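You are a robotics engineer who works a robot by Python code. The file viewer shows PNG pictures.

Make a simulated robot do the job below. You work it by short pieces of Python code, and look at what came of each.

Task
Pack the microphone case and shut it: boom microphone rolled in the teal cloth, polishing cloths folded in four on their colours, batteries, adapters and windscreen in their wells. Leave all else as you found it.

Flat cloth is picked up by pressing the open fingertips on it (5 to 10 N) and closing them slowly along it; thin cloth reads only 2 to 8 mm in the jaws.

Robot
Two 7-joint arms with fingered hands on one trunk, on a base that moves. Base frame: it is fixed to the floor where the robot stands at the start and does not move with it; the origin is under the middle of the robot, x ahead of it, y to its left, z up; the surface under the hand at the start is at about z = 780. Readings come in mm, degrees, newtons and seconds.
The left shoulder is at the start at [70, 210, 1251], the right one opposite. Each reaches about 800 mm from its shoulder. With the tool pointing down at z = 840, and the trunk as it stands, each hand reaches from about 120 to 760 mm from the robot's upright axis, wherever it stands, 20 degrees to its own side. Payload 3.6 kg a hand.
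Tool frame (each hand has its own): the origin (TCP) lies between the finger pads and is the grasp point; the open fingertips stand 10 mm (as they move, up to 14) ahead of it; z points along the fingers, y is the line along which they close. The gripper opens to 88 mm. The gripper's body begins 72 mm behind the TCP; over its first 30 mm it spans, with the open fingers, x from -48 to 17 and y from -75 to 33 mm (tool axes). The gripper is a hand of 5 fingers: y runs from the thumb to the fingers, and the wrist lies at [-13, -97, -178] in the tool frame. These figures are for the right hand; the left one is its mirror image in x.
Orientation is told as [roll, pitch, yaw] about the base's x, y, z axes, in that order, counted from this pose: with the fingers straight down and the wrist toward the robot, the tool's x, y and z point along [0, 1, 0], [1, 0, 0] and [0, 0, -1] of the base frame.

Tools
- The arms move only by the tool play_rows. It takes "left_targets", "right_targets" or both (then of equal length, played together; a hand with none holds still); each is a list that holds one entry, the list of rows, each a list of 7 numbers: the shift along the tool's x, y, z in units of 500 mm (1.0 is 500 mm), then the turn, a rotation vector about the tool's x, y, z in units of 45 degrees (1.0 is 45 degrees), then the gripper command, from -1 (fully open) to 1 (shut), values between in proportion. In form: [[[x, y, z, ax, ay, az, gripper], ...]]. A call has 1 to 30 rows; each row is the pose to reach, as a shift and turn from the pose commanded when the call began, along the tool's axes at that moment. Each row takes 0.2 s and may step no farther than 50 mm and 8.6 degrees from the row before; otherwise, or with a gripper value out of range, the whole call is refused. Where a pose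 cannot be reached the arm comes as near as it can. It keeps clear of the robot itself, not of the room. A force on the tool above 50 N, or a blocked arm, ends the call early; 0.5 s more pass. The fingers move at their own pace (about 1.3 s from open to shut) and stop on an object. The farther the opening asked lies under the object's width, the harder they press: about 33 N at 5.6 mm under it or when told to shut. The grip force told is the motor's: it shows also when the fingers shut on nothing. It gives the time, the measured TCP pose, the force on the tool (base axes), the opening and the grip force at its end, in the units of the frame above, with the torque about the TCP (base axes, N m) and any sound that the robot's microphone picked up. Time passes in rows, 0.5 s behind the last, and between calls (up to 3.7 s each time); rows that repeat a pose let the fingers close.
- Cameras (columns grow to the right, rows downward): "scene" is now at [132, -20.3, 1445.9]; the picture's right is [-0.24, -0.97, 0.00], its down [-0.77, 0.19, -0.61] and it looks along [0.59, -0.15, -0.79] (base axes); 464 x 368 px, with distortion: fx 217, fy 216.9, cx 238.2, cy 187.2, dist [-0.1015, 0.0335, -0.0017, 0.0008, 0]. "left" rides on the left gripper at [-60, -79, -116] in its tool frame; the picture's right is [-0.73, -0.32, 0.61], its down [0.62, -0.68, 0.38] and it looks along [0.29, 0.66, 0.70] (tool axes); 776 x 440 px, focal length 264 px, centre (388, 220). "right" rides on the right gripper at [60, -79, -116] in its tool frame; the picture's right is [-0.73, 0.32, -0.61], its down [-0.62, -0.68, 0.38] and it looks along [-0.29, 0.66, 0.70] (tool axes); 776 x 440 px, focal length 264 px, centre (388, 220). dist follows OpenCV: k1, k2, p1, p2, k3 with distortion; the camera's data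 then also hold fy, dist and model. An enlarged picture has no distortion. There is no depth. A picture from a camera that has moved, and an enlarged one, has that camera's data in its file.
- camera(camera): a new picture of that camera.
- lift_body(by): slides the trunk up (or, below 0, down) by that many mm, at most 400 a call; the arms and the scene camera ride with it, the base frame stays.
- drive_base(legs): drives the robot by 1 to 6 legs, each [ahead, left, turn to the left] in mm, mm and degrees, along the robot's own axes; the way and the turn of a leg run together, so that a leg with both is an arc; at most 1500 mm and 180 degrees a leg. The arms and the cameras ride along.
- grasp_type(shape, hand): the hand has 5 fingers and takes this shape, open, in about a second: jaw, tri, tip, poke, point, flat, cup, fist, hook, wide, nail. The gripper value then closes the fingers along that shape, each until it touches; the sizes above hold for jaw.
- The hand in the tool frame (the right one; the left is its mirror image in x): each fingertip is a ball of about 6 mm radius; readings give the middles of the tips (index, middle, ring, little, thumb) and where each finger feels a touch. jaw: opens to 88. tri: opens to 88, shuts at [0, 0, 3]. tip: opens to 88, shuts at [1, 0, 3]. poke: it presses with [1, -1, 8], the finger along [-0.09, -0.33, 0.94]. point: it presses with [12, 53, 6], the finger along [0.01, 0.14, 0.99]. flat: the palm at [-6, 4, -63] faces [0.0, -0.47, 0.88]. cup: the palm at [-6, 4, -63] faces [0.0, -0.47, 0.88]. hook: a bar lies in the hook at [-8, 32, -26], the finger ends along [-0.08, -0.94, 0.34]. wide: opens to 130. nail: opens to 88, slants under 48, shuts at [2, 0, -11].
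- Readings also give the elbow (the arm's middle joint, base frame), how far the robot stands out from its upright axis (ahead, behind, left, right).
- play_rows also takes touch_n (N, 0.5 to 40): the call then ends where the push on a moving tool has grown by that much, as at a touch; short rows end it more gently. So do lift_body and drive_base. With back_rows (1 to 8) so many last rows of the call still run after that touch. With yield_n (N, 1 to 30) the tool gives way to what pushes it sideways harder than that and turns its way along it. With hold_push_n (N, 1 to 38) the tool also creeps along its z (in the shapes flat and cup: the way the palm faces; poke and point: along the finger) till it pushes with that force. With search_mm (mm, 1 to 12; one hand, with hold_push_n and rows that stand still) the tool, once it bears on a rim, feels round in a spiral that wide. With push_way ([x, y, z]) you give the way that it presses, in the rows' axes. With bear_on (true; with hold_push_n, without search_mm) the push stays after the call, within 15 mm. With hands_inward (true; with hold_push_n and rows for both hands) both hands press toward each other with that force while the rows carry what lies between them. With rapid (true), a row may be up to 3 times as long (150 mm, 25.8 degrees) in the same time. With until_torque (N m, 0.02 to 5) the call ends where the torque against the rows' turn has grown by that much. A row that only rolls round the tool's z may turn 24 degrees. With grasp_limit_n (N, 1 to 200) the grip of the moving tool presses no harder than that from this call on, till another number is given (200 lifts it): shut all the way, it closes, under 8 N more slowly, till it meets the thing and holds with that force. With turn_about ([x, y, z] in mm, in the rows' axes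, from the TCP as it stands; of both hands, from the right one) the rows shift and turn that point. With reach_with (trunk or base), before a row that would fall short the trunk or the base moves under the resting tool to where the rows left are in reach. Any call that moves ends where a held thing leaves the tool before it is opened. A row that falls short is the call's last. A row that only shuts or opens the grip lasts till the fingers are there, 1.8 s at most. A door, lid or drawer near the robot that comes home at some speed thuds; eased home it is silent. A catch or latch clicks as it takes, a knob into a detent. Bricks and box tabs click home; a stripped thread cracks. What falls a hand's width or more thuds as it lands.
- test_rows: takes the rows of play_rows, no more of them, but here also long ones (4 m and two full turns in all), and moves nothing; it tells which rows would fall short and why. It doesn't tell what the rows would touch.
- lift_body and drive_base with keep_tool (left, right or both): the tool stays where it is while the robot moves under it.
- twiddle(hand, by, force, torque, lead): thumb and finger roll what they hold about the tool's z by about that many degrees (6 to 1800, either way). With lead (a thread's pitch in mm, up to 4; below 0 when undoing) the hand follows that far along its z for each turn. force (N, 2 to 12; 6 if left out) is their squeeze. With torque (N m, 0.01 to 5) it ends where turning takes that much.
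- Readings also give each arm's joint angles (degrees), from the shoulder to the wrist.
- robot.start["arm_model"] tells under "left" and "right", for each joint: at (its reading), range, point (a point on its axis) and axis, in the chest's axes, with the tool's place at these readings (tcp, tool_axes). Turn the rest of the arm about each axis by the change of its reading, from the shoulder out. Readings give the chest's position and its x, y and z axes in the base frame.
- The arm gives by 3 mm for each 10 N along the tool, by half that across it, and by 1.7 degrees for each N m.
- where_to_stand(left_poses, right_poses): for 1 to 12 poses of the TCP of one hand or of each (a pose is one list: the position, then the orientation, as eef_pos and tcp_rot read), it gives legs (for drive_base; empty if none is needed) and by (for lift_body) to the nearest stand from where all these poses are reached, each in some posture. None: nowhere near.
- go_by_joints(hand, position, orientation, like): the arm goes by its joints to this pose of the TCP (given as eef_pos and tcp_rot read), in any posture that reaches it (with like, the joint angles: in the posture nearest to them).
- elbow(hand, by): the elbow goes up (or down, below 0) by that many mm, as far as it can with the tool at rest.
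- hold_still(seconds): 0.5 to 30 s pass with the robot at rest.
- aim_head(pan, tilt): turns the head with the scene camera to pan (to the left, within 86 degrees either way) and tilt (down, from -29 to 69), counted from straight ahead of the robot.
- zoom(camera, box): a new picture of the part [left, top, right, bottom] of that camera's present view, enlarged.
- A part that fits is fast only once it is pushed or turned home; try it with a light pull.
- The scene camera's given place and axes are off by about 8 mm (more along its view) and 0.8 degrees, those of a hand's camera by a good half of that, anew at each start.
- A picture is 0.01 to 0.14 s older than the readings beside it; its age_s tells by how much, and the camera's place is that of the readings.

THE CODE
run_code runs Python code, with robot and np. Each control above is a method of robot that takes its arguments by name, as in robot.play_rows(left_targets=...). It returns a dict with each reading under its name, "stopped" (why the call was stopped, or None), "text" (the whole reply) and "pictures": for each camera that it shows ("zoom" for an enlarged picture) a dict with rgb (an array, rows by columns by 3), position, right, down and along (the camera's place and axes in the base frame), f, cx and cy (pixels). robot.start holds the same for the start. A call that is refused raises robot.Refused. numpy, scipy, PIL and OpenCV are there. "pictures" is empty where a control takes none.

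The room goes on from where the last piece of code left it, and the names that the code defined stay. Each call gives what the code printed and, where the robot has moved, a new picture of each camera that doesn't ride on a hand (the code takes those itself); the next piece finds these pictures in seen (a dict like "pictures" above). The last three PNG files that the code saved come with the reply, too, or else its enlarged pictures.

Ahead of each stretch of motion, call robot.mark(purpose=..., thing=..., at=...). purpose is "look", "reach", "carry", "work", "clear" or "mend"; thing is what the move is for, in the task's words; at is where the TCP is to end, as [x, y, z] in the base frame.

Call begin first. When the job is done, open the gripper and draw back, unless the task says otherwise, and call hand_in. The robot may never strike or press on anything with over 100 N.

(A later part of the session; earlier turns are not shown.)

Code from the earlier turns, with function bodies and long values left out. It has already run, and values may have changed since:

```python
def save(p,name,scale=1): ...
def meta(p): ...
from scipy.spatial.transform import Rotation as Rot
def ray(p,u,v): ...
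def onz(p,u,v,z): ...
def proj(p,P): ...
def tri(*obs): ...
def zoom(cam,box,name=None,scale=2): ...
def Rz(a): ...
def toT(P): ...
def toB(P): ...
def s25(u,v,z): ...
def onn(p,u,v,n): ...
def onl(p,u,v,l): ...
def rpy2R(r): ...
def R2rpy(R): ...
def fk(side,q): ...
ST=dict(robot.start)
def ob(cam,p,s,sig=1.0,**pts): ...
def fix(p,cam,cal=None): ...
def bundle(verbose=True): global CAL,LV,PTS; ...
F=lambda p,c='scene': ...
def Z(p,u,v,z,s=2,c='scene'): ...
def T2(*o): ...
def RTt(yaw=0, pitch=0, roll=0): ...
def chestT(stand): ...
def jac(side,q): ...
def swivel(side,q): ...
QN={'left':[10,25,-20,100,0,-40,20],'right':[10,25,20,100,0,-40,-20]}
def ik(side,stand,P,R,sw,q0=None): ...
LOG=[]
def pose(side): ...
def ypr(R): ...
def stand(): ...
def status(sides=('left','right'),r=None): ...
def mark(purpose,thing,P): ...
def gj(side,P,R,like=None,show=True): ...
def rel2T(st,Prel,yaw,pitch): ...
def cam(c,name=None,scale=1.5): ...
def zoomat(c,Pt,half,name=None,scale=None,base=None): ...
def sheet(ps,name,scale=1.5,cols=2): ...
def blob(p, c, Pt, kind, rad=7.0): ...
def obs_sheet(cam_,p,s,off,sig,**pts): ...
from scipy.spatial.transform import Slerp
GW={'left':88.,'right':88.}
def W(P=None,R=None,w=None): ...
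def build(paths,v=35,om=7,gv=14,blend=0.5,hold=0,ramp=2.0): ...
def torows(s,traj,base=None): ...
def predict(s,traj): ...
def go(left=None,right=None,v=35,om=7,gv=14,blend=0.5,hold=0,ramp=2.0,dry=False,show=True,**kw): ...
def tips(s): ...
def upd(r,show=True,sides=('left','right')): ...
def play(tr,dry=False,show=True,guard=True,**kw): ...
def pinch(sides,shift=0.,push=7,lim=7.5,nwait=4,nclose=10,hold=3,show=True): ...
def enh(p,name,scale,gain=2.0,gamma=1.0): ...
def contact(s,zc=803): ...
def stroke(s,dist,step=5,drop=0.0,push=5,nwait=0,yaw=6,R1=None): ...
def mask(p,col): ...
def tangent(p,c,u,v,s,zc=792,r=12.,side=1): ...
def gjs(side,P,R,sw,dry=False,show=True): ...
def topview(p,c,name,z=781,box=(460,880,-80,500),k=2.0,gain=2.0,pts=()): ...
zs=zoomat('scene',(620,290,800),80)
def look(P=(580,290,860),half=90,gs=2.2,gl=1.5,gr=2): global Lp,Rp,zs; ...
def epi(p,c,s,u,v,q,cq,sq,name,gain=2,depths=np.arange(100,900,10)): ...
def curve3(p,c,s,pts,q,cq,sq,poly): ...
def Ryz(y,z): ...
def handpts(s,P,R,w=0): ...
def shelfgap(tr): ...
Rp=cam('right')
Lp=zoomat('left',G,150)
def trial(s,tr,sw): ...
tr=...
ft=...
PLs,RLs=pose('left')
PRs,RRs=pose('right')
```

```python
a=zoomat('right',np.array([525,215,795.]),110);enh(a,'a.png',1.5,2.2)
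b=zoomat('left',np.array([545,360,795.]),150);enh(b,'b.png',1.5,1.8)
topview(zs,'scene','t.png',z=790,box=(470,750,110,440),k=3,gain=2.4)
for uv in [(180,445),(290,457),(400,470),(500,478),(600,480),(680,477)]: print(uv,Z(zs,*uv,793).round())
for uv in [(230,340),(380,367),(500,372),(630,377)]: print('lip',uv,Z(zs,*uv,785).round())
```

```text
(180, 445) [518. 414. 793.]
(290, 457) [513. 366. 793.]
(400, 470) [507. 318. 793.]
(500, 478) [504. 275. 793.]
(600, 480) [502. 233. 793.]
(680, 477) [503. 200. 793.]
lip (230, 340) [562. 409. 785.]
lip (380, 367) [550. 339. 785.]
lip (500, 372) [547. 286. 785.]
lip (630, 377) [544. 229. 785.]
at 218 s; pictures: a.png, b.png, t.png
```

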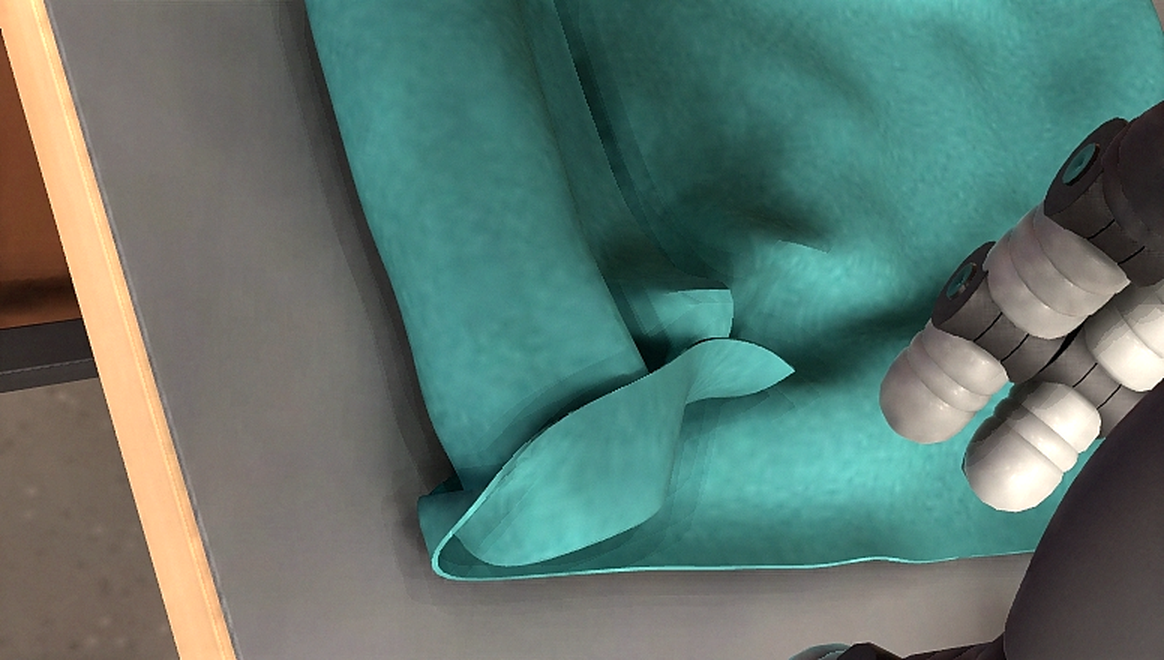

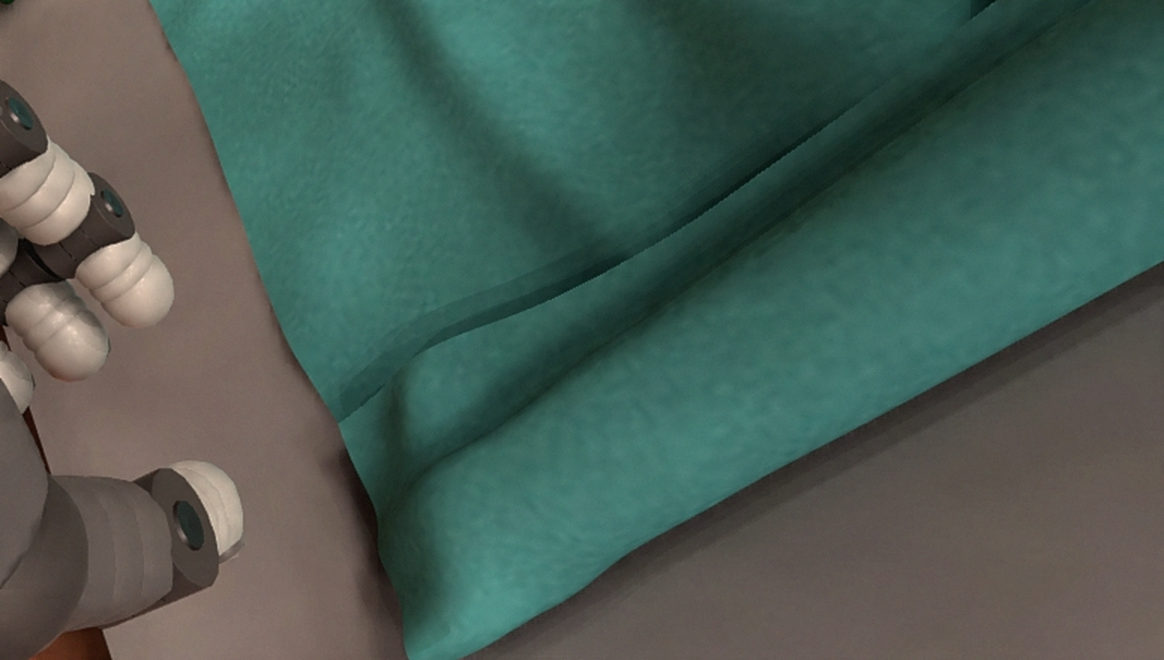

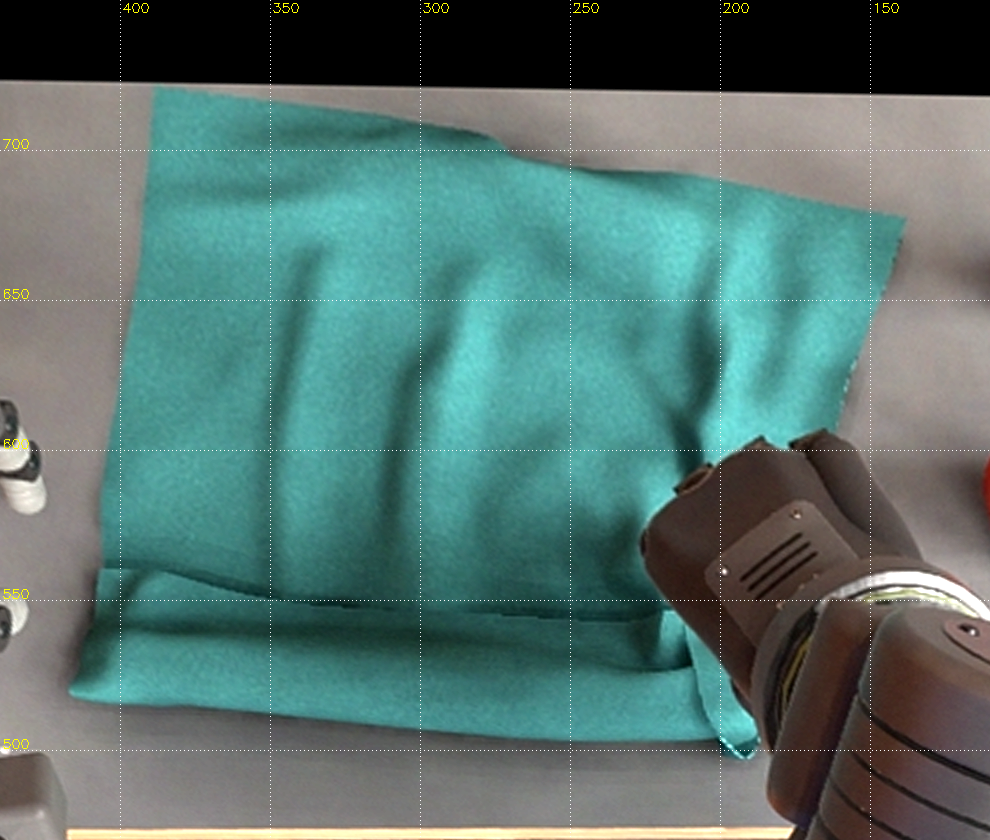

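```python
print(QN)
st=stand()
for side in ('left','right'):
  for P_,yaws in (([700,275,795],(-8,)),([728,-255,800],(0,-8))):
    for y in yaws:
      for sw in (0,30,60):
        q,e,E,s=ik(side,st,P_,RTt(y,3,0),sw)
        print(side,P_,y,sw,'err',round(e,1),q.round(),E.round())
q,e,E,s=ik('right',st,[480,-130,960],RTt(20,15,0),20);print(q.round(),e,E.round())
def jpath(side,q1,n=9):
    q0=np.array(ST[side+'_joint angles']);c,Rc_=chestT(stand())
    for t in np.linspace(0,1,n):
        p,Rm,pts=fk(side,q0+t*(q1-q0));print('   tcp',(c+Rc_@p).round(),'ypr',np.round(ypr(Rc_@Rm)),'elb',(c+Rc_@pts[3]).round())
jpath('right',q)
```

```text
{'left': [10, 25, -20, 100, 0, -40, 20], 'right': [10, 25, 20, 100, 0, -40, -20]}
left [700, 275, 795] -8 0 err 0.0 [  6.  -1.  -6.  78.  13. -46. -21.] [ 312.  268. 1024.]
left [700, 275, 795] -8 30 err 0.0 [ 12.  17. -31.  78.  17. -41.   6.] [ 317.  352. 1039.]
left [700, 275, 795] -8 60 err 0.0 [ 26.  30. -60.  78.  16. -36.  36.] [ 353.  418. 1082.]
left [728, -255, 800] 0 0 err 144.6 [ 34. -23. -89.  49.  -7. -52.  83.] [ 431.  151. 1102.]
left [728, -255, 800] 0 30 err 144.6 [ 35. -23. -90.  49.  -7. -52.  84.] [ 433.  152. 1103.]
left [728, -255, 800] 0 60 err 144.6 [ 35. -23. -90.  49.  -6. -52.  85.] [ 435.  152. 1104.]
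left [728, -255, 800] -8 0 err 136.2 [ 34. -23. -89.  48.  -6. -47.  76.] [ 433.  152. 1103.]
left [728, -255, 800] -8 30 err 136.2 [ 35. -23. -89.  48.  -5. -47.  77.] [ 434.  152. 1104.]
left [728, -255, 800] -8 60 err 136.2 [ 36. -23. -91.  48.  -4. -47.  78.] [ 437.  153. 1106.]
right [700, 275, 795] -8 0 err 15.6 [ 36. -23. -65.  29. -19. -62.  95.] [ 477.   29. 1113.]
right [700, 275, 795] -8 30 err 14.2 [ 39. -23. -76.  27.  -8. -62.  98.] [ 484.   32. 1120.]
right [700, 275, 795] -8 60 err 13.6 [ 43. -23. -91.  26.   7. -61. 103.] [ 493.   35. 1129.]
right [728, -255, 800] 0 0 err 0.0 [ -3.  -2.  36.  90.  19. -51. -30.] [ 356. -155. 1018.]
right [728, -255, 800] 0 30 err 0.0 [-12.  17.  15.  90.  21. -43.  -2.] [ 336. -250. 1034.]
right [728, -255, 800] 0 60 err 0.0 [-13.  37.  -6.  90.  16. -36.  30.] [ 358. -335. 1080.]
right [728, -255, 800] -8 0 err 0.0 [ -4.  -2.  33.  91.  11. -48. -17.] [ 350. -152. 1018.]
right [728, -255, 800] -8 30 err 0.0 [-12.  17.  13.  91.  10. -44.  13.] [ 335. -249. 1034.]
right [728, -255, 800] -8 60 err 0.0 [-13.  38.  -9.  91.   7. -41.  46.] [ 361. -334. 1080.]
[-60. -23.  23. 144.  55. -46. -61.] 16.66836253784688 [  90.  -96. 1160.]
   tcp [527. 165. 851.] ypr [38.  3. -0.] elb [ 347. -183. 1019.]
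   tcp [582. 174. 911.] ypr [23. 19. 10.] elb [ 310. -172. 1020.]
   tcp [628. 148. 966.] ypr [ 8. 32. 20.] elb [ 272. -161. 1026.]
   tcp [ 654.  100. 1009.] ypr [-4. 43. 28.] elb [ 236. -151. 1037.]
   tcp [ 657.   50. 1035.] ypr [-9. 50. 31.] elb [ 201. -141. 1053.]
   tcp [ 641.    6. 1039.] ypr [-3. 54. 24.] elb [ 168. -131. 1074.]
   tcp [ 610.  -34. 1020.] ypr [10. 50. 12.] elb [ 138. -120. 1099.]
   tcp [560. -77. 983.] ypr [19. 36.  4.] elb [ 112. -109. 1128.]
   tcp [ 485. -132.  945.] ypr [20. 16.  0.] elb [  90.  -96. 1160.]
at 218 s; pictures: none, as the robot has not moved
```

```python
RW=RTt(10,10,0);PW=np.array([620,-170,930.])
q,e,E,s=ik('right',st,PW,RW,25);print(q.round(),e,E.round());jpath('right',q);qW=q
```

```text
[-35.   5.  17. 134.  19. -55.  -7.] 8.645110742896856e-07 [ 207. -219. 1059.]
   tcp [527. 165. 851.] ypr [38.  3. -0.] elb [ 347. -183. 1019.]
   tcp [610. 159. 913.] ypr [21. 23.  8.] elb [ 330. -186. 1020.]
   tcp [665. 134. 980.] ypr [ 8. 41. 19.] elb [ 314. -190. 1022.]
   tcp [ 687.  104. 1035.] ypr [ 1. 53. 29.] elb [ 297. -194. 1025.]
   tcp [ 688.   79. 1061.] ypr [ 6. 60. 29.] elb [ 279. -199. 1029.]
   tcp [ 680.   52. 1052.] ypr [21. 58. 19.] elb [ 261. -204. 1034.]
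   tcp [ 669.    8. 1014.] ypr [28. 46. 10.] elb [ 243. -209. 1041.]
   tcp [653. -66. 965.] ypr [24. 28.  6.] elb [ 225. -214. 1049.]
   tcp [ 620. -170.  930.] ypr [10. 10.  0.] elb [ 207. -219. 1059.]
at 218 s; pictures: none, as the robot has not moved
```

```python
mark('work','boom microphone rolled in the teal cloth',[620,278,752])
upd(robot.grasp_type(shape='flat',hand='left'),sides=('left',));GW['left']=88
RF=RTt(-5,27,-2)
S0=np.array([467,290,762.])
tr=build({'left':[W([505,335,835],RTt(-5,18,1)),W(S0+[0,0,22],RF),W(S0)],
          'right':[W([535,110,895],RTt(36,6,0),30),W([560,20,905],RTt(32,10,0),30),W([570,-10,905],RTt(30,10,0),30)]},v=[28,24,12])
play(tr,dry=True)
tr2=build({'left':[W([505,335,835],RTt(-5,18,1)),W(S0+[0,0,22],RF),W(S0),W([630,274,752])]},v=15)
print(predict('left',tr2['left'])[::3].round())
```

```text
t=218.7 L P [556.7 403.3 849. ] ypr [-2.9  2.6  5. ] w 80.7 gf 0.2 F [ 0.1 -0.3 -0.1] elb [ 165.  385. 1056.] sw 43 q [-18, 28, -3, 110, 24, -48, -5]
12 rows; reach ok
  left elbow l range 351.0 383.0 end elb [  92.  354. 1078.] sw 68.0 maxerr 0.0 q [-34.  26. -19.  92.  26.  12. -10.]
  right elbow l range -357.0 -188.0 end elb [ 371. -357. 1099.] sw 48.0 maxerr 0.0 q [ -10.   46.  -48.  132.  164.   56. -125.]
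[[ 158.  385. 1059.   43.    0.  -19.   28.   -3.  110.   23.  -47.   -5.]
 [ 119.  367. 1067.   45.    0.  -28.   26.   -3.  113.   24.  -35.   -7.]
 [  87.  354. 1081.   50.    0.  -35.   25.   -5.  112.   25.  -19.   -9.]
 [  78.  351. 1086.   58.    0.  -37.   26.  -11.  105.   26.   -4.  -11.]
 [  85.  353. 1082.   67.    0.  -36.   26.  -17.   96.   26.   10.  -11.]
 [ 113.  349. 1064.   52.    0.  -29.   24.  -20.   90.   26.    9.  -10.]
 [ 145.  342. 1047.   39.    0.  -22.   22.  -21.   87.   26.    5.  -11.]
 [ 182.  336. 1035.   32.    0.  -15.   19.  -22.   82.   26.    3.  -11.]
 [ 217.  331. 1027.   28.    0.   -8.   17.  -24.   76.   26.    2.  -10.]]
at 219 s; pictures: scene
```

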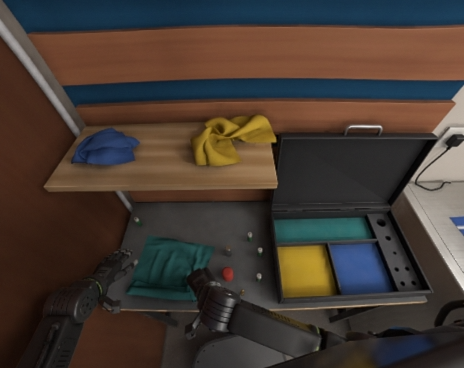

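```python
tr=build({'left':[W([505,335,835],RTt(-5,18,1)),W(S0+[0,0,22],RF),W(S0)],
          'right':[W([535,115,893],RTt(36,6,0),30),W([548,65,900],RTt(34,10,0),30),W([552,50,900],RTt(34,10,0),30)]},v=[28,24,12])
play(tr,show=False)
go(left=[W(S0+[0,0,-14])],v=4,touch_n=2)
print(tips('left').round())
look(np.array([560,290,800.]),60)
```

```text
STOPPED: stopped in row 6 (left hand): the force on the tool changed by as much as was asked; the commanded pose now lies on the row's line, as far along as the tool got
 t=224.1 L P [467.5 290.3 750.9] ypr [-5.2 27.5 -1.8] w 0.0 gf 0.1 F [ 0.6 -0.3  3. ] elb [ 101.  350. 1072.] sw 69 q [-32, 26, -20, 88, 25, 15, -9]
[[529. 275. 809.]
 [539. 292. 806.]
 [534. 313. 808.]
 [515. 334. 805.]
 [487. 256. 809.]]
at 225 s; pictures: scene, l.png, s.png, r.png
```

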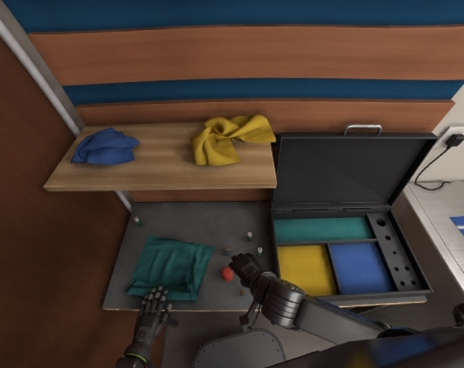

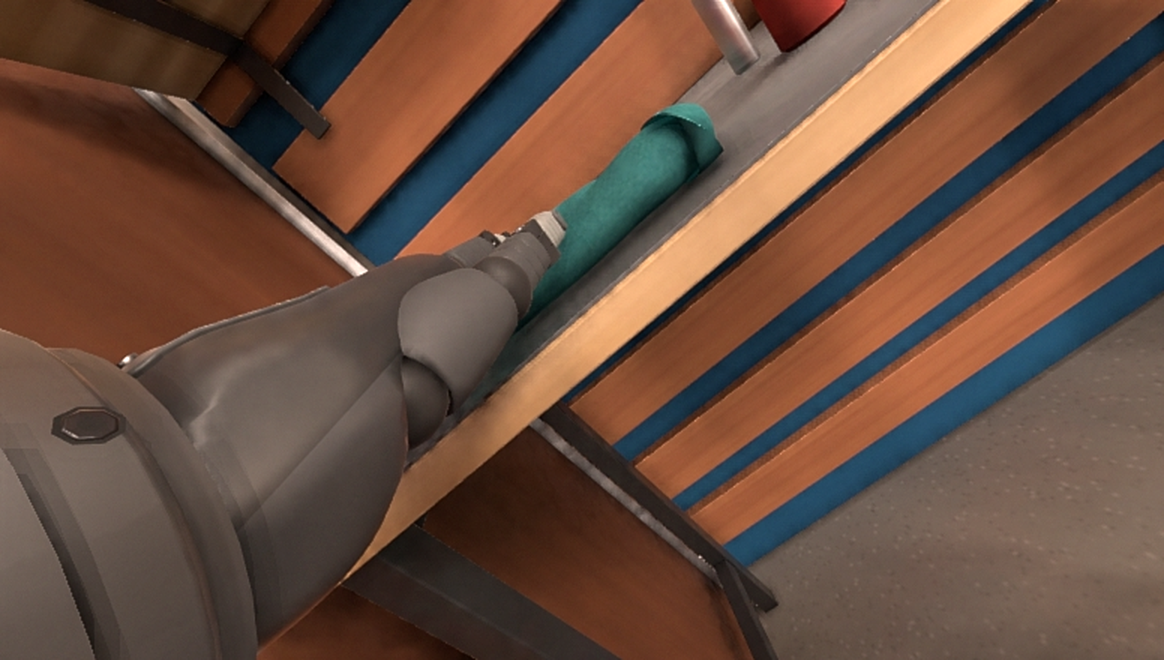

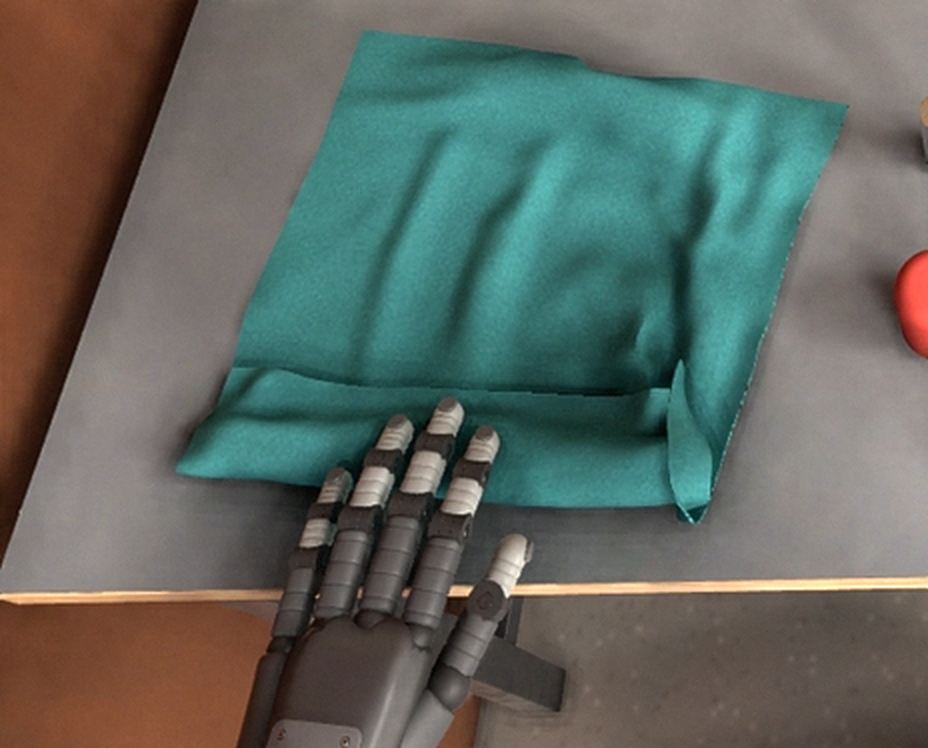

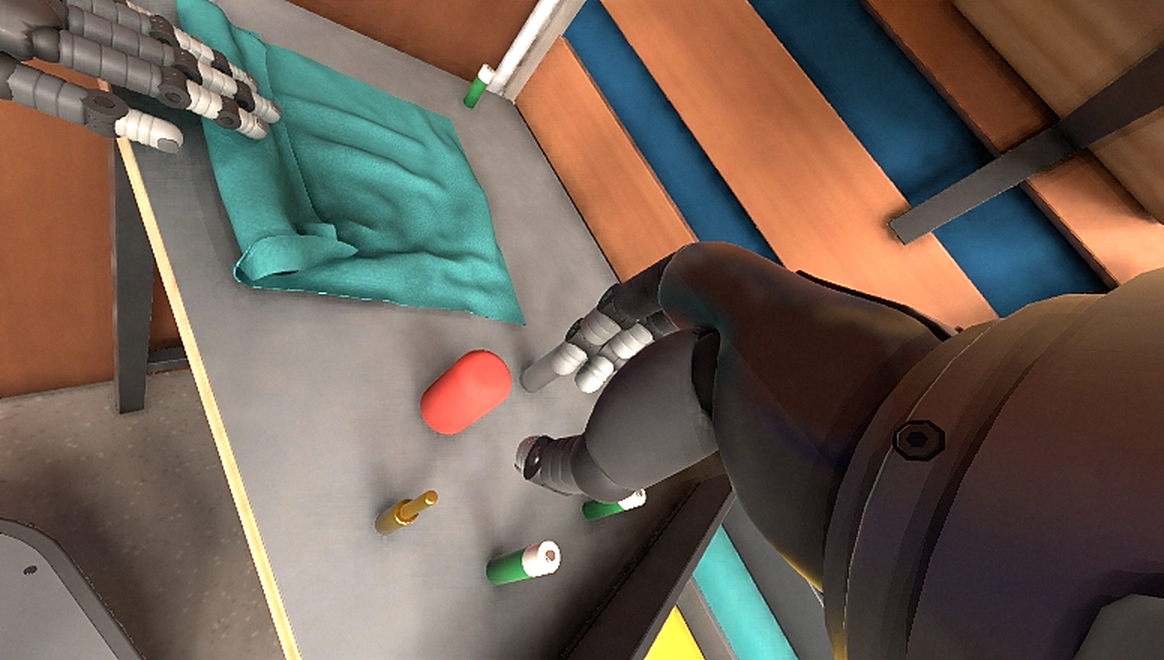

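```python
stroke('left',70,step=5,push=5,yaw=-6)
print(tips('left').round())
def lookroll(n):
    global zs,Rz_
    zs=zoomat('scene',np.array([n+30,280,790.]),55);enh(zs,'s.png',2,2.2)
    Rz_=zoomat('right',np.array([n,250,790.]),130);enh(Rz_,'r.png',1.5,2)
lookroll(560)
```

```text
t=228.1 L P [537.4 283.6 749.1] ypr [-5.  27.7 -2.1] w 80.3 gf 0.0 F [-1.5 -0.2  5.9] elb [ 149.  347. 1048.] sw 43 q [-22, 22, -22, 84, 25, 9, -8]
   touch left [None, None, None, None, [-33.0, 43.8, -36.5]]
  contact at [553.7 245.4]
[[598. 269. 805.]
 [609. 286. 804.]
 [604. 306. 804.]
 [583. 326. 803.]
 [558. 250. 809.]]
at 228 s; pictures: scene, s.png, r.png
```

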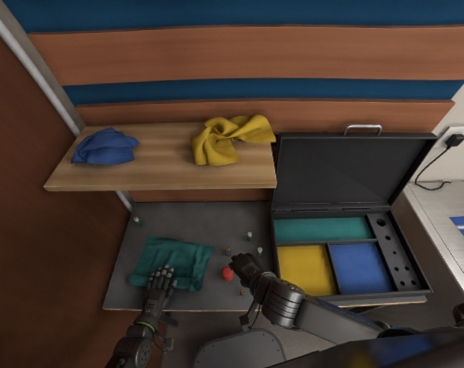

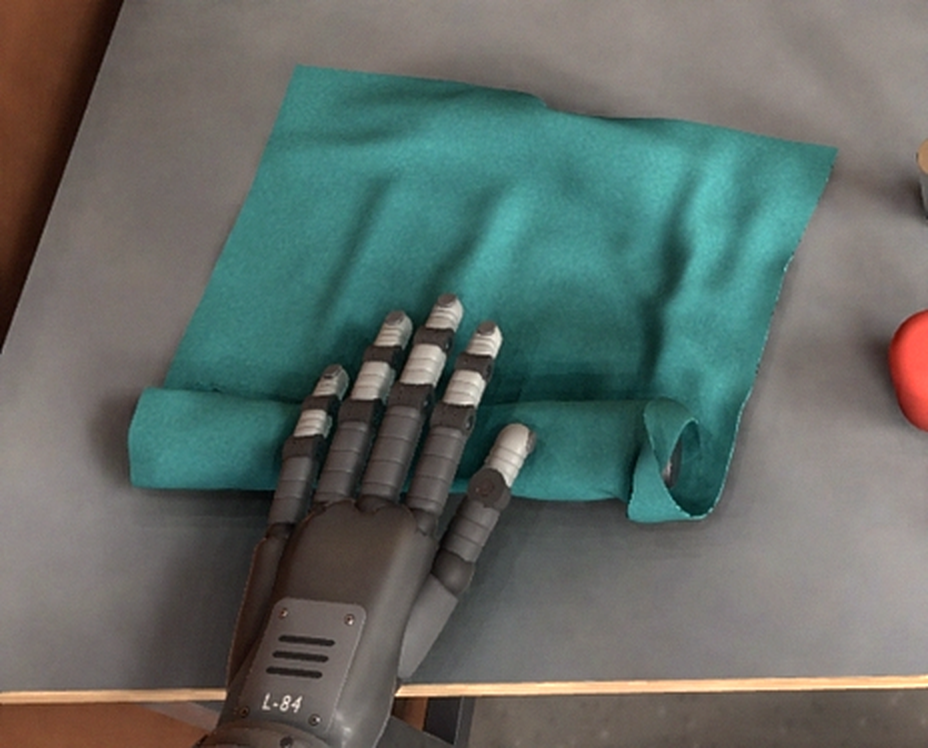

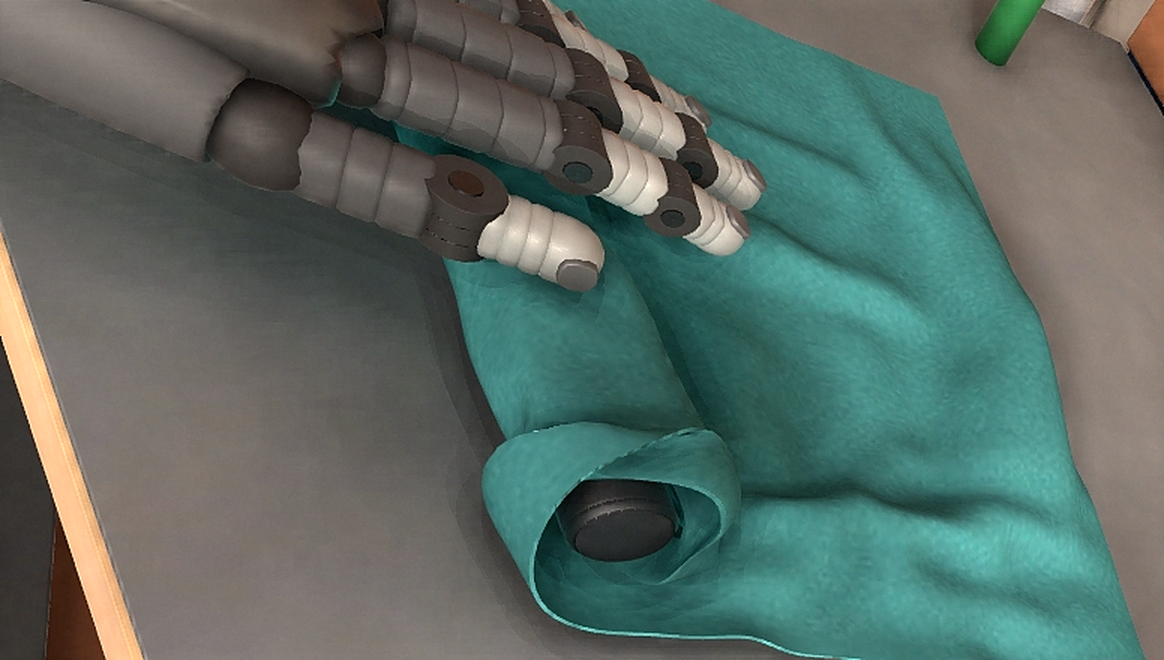

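```python
stroke('left',90,step=5,push=5,yaw=-8,R1=RTt(-6,27,-6))
print(tips('left').round())
lookroll(600)
```

```text
t=232.2 L P [625.5 270.7 750.9] ypr [-6.  26.8 -6.1] w 80.3 gf 0.1 F [-1.4  1.4  8.3] elb [ 231.  360. 1036.] sw 40 q [-4, 22, -32, 74, 27, 4, -2]
  contact at [603.3 258.6]
[[687. 256. 806.]
 [699. 273. 804.]
 [694. 293. 803.]
 [675. 315. 801.]
 [647. 243. 811.]]
at 232 s; pictures: scene, s.png, r.png
```

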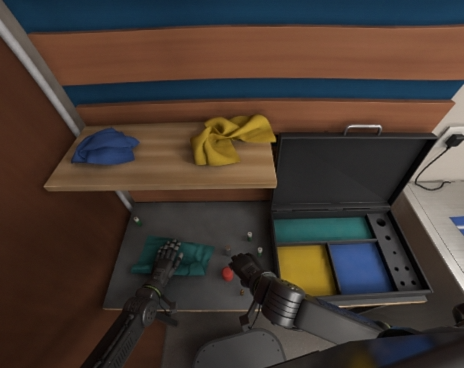

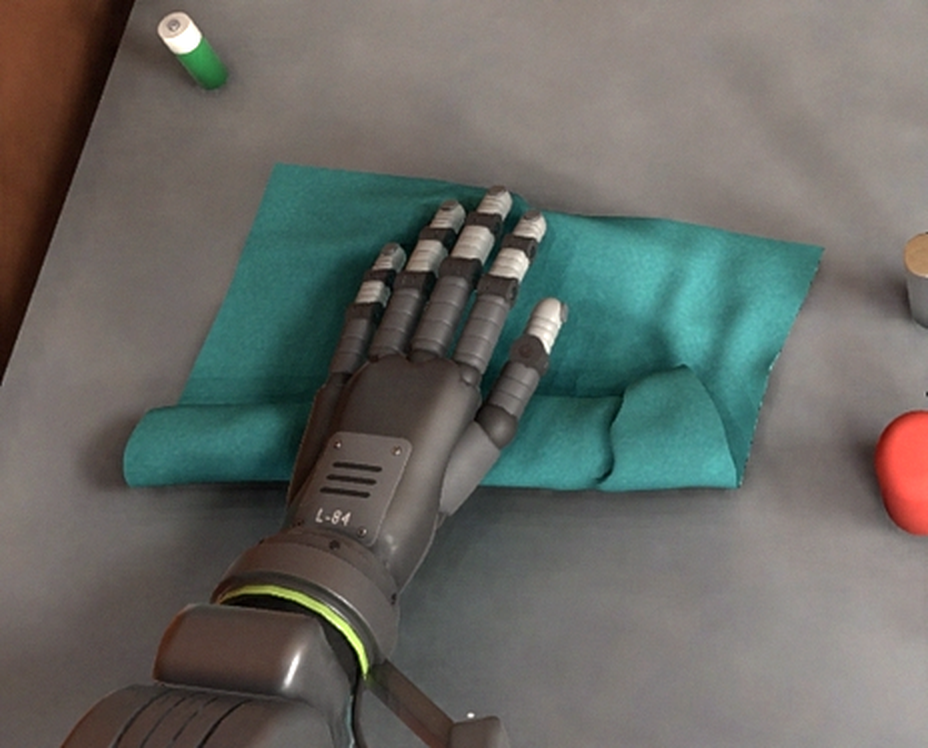

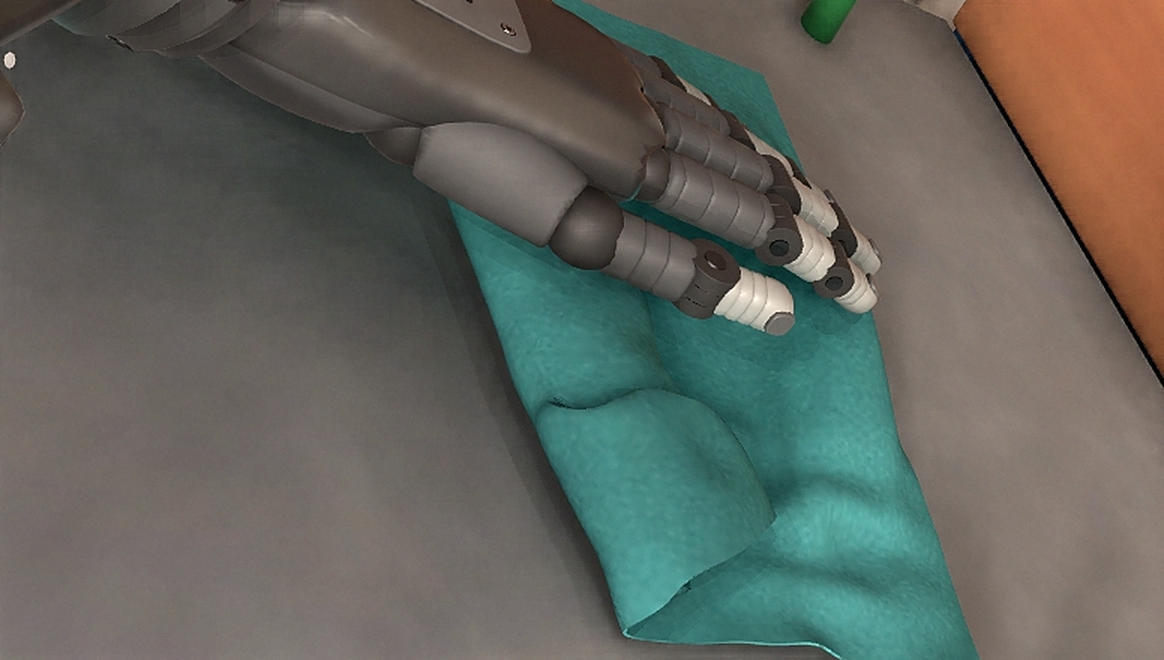

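```python
P,R=pose('left');RF=RTt(0,27,-3)
S1=np.array([549,322,764.])
tr=build({'left':[W(P+[0,0,24]),W(S1+[10,-6,14],RF),W(S1,RF)]},v=[14,26,12])
play(tr,show=False)
go(left=[W(S1+[0,0,-16])],v=4,touch_n=2)
lookroll(610)
```

```text
STOPPED: stopped in row 6 (left hand): the force on the tool changed by as much as was asked; the commanded pose now lies on the row's line, as far along as the tool got
 t=236.2 L P [548.3 323.3 752. ] ypr [-0.3 26.8 -2.7] w 0.0 gf 0.1 F [ 0.1 -0.9  1.4] elb [ 149.  353. 1049.] sw 47 q [-21, 23, -18, 84, 24, 6, -4]
at 236 s; pictures: scene, s.png, r.png
```

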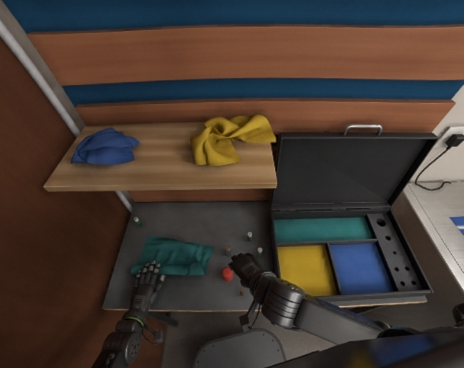

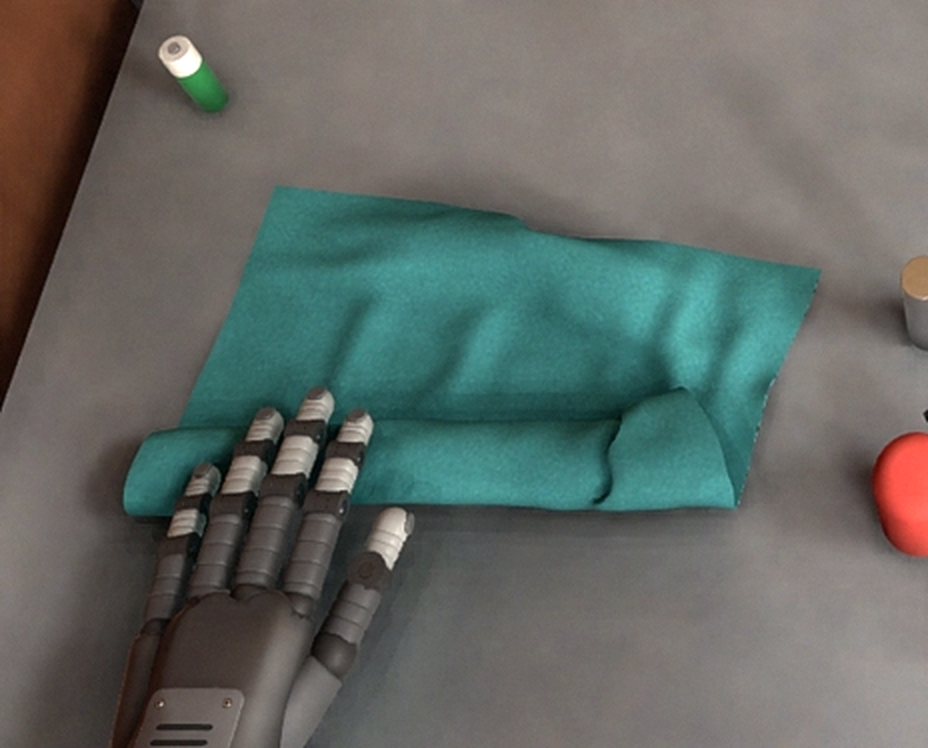

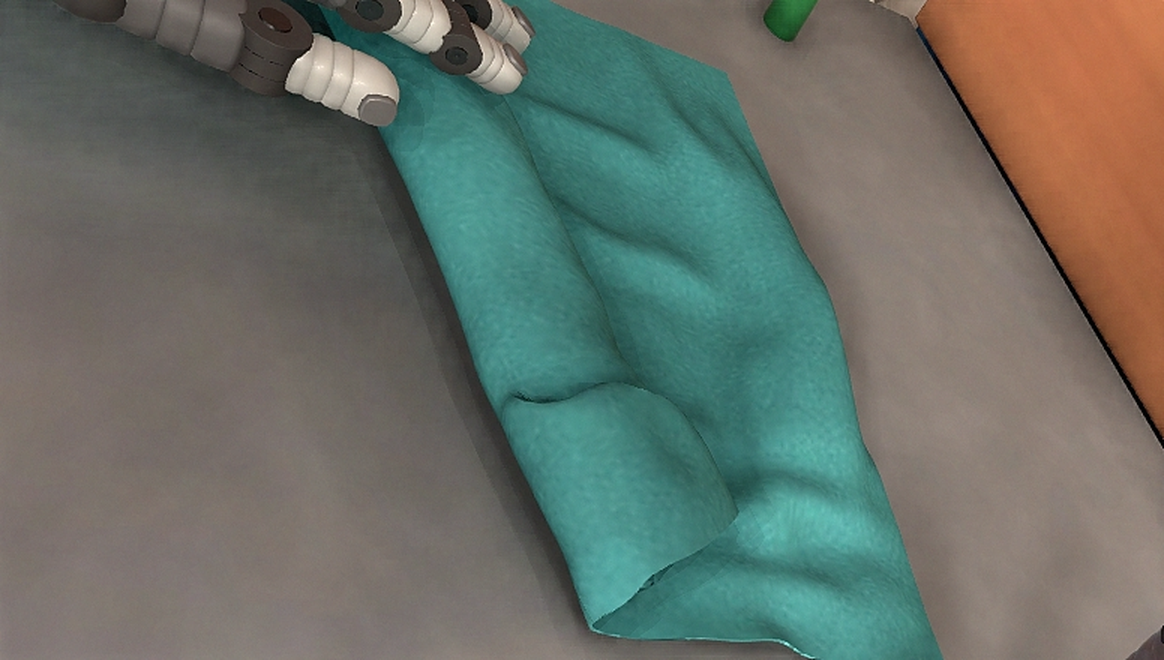

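```python
def stroke2(s,dist,R1,step=5,push=5,yaw=0):
    P,R=pose(s);d=np.array([np.cos(np.radians(yaw)),np.sin(np.radians(yaw)),0]);n=int(round(abs(dist)/step))
    sl=Slerp([0,1],Rot.from_matrix([R,R1]))
    r=play({s:[(P+d*dist*k/n,sl(k/n).as_matrix(),GW[s]) for k in range(1,n+1)]},hold_push_n=push)
    print('  contact at',contact(s)); return r
stroke2('left',85,RTt(-9,27,-5),yaw=-4)
lookroll(640)
```

```text
Traceback (most recent call last):
  File "code114", line 6, in <module>
    stroke2('left',85,RTt(-9,27,-5),yaw=-4)
    ~~~~~~~^^^^^^^^^^^^^^^^^^^^^^^^^^^^^^^^
  File "code114", line 4, in stroke2
    r=play({s:[(P+d*dist*k/n,sl(k/n).as_matrix(),GW[s]) for k in range(1,n+1)]},hold_push_n=push)
  File "code20", line 7, in play
    if o[:,1].max()>ELB: raise RuntimeError(f'left elbow would reach l={o[:,1].max():.0f}')
                         ^^^^^^^^^^^^^^^^^^^^^^^^^^^^^^^^^^^^^^^^^^^^^^^^^^^^^^^^^^^^^^^^^^
RuntimeError: left elbow would reach l=407
at 236 s; pictures: none, as the robot has not moved
```

```python
P,R=pose('left')
for yw,pt,rl in ((-9,27,-5),(-7,27,-5),(-7,27,-3),(-9,27,-3),(-6,27,-3),(-8,25,-3)):
    tr=build({'left':[W(P+[85,-6,0],RTt(yw,pt,rl)),W(P+[180,-20,0])]},v=10,ramp=.1);o=predict('left',tr['left']);print(yw,pt,rl,o[8,:3].round(),o[-1,:3].round(),o[:,1].max().round(),o[-1,5:].round())
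for sw in (40,35): trial('left',tr['left'],sw)
```

```text
-9 27 -5 [ 253.  407. 1054.] [ 351.  380. 1060.] 407.0 [ 22.  22. -54.  49.  28.  12.  15.]
-7 27 -5 [ 246.  397. 1049.] [ 345.  374. 1055.] 397.0 [ 20.  21. -49.  51.  28.  10.  12.]
-7 27 -3 [ 240.  387. 1044.] [ 338.  366. 1050.] 387.0 [ 18.  20. -44.  52.  27.   8.   7.]
-9 27 -3 [ 246.  397. 1049.] [ 345.  374. 1055.] 397.0 [ 20.  21. -49.  51.  28.  10.  11.]
-6 27 -3 [ 238.  381. 1042.] [ 336.  362. 1047.] 381.0 [ 17.  19. -42.  52.  27.   7.   6.]
-8 25 -3 [ 243.  393. 1047.] [ 342.  373. 1054.] 393.0 [ 19.  21. -47.  53.  29.   6.   8.]
left sw 40 dz -5 q0 [-22.  19. -12.  84. -23.   6.  38.] | elb l 339.0 383.0 end [ 336.  361. 1047.] err 0.0 q [ 17.  18. -39.  53. -18.   5.  48.] q5max 23.0 q6max 6.0
left sw 35 dz -8 q0 [-23.  15.  -8.  84. -48.   9.  60.] | elb l 325.0 376.0 end [ 333.  351. 1043.] err 0.0 q [ 15.  16. -33.  53. -45.   7.  70.] q5max 48.0 q6max 7.0
at 236 s; pictures: none, as the robot has not moved
```

```python
stroke2('left',85,RTt(-8.5,27,-3.5),yaw=-4)
lookroll(640)
```

```text
t=240.2 L P [632.5 318.4 751.4] ypr [-8.3 27.1 -3.8] w 0.0 gf 0.0 F [-2.3  1.   7.2] elb [ 247.  395. 1050.] sw 57 q [1, 29, -38, 70, 26, 8, 6]
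  contact at [634.1 290.7]
at 240 s; pictures: scene, s.png, r.png
```

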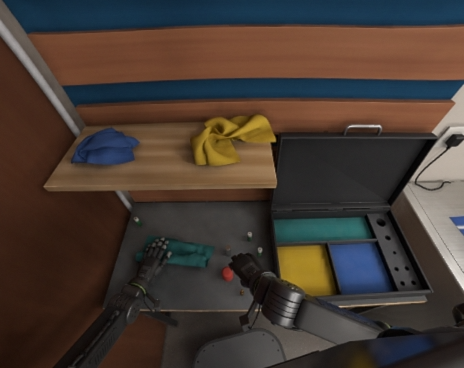

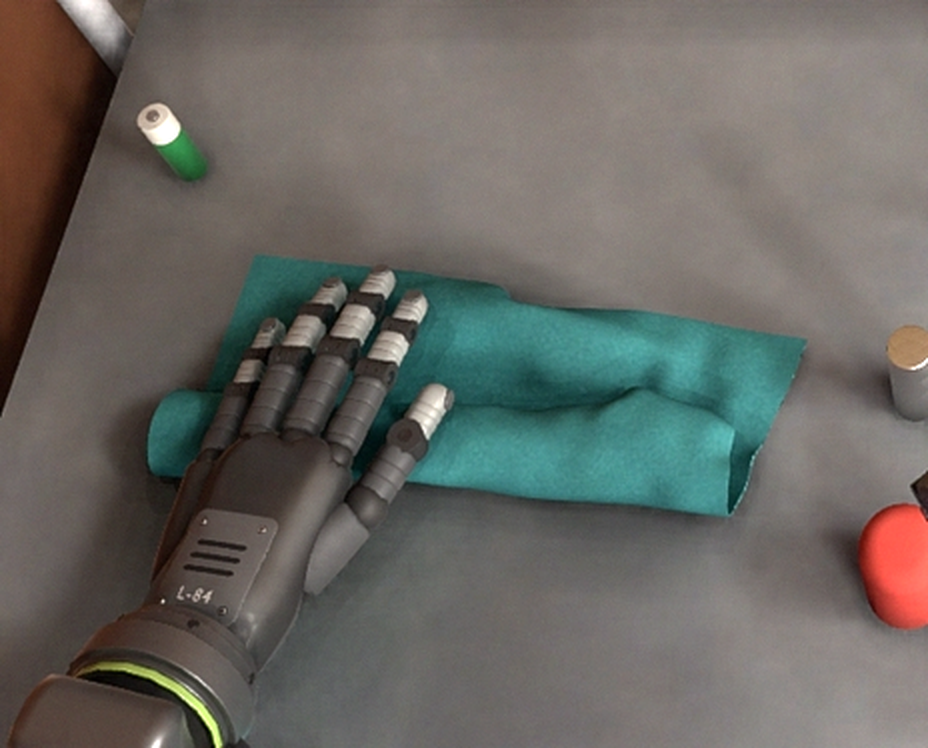

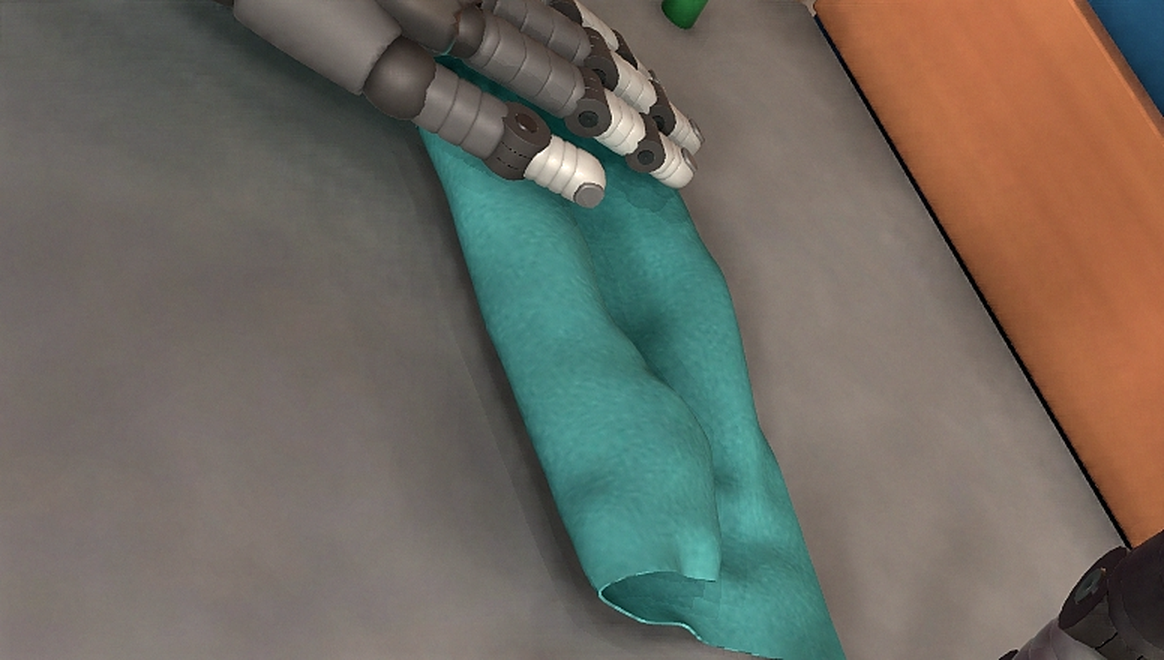

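```python
stroke2('left',75,RTt(-11,27,-3.5),yaw=-9)
lookroll(670)
```

```text
t=244.0 L P [706.7 305.9 753.3] ypr [-10.9  26.6  -3.3] w 0.0 gf 0.1 F [-0.5  1.2  4.8] elb [ 327.  389. 1057.] sw 59 q [17, 25, -50, 56, 26, 9, 12]
  contact at [676.5 294.5]
at 244 s; pictures: scene, s.png, r.png
```

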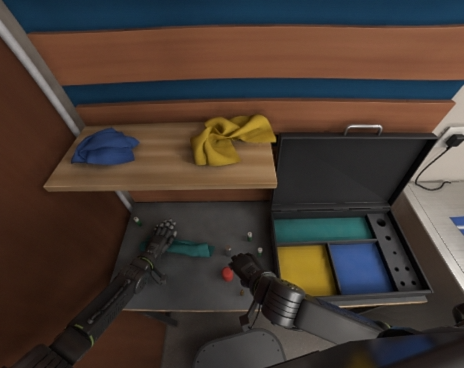

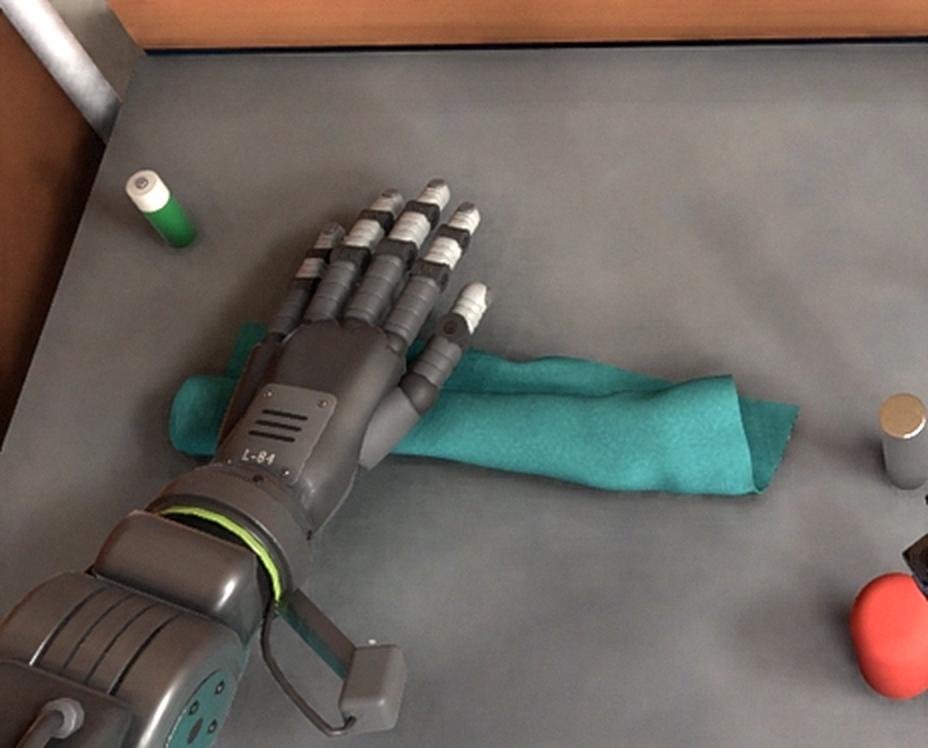

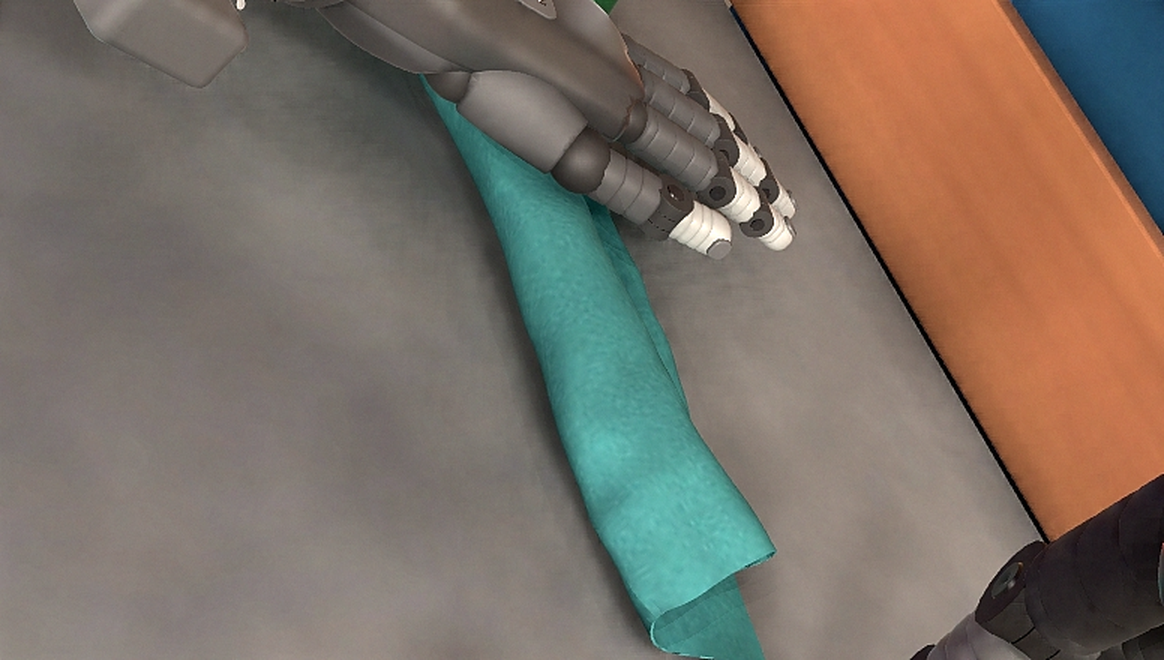

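```python
P,R=pose('left');RF=RTt(-6,27,-3)
S1=np.array([624,316,765.])
play(build({'left':[W(P+[0,0,24]),W(S1+[10,-1,14],RF),W(S1,RF)]},v=[14,26,12]),show=False)
go(left=[W(S1+[0,0,-16])],v=4,touch_n=2)
stroke2('left',80,RTt(-10,27,-3.5),yaw=-7)
lookroll(700)
```

```text
STOPPED: stopped in row 6 (left hand): the force on the tool changed by as much as was asked; the commanded pose now lies on the row's line, as far along as the tool got
 t=248.0 L P [624.6 316.8 753. ] ypr [-6.5 27.5 -2.4] w 80.6 gf 0.2 F [-0.7  0.3  2.2] elb [ 226.  379. 1044.] sw 49 q [-4, 26, -30, 74, 22, 6, 4]
 t=251.8 L P [702.8 305.9 750.4] ypr [-9.8 27.2 -4.2] w 80.6 gf 0.1 F [-0.7  0.3  4.8] elb [ 319.  388. 1053.] sw 58 q [16, 25, -48, 56, 24, 10, 14]
  contact at [714.1 278.1]
at 252 s; pictures: scene, s.png, r.png
```

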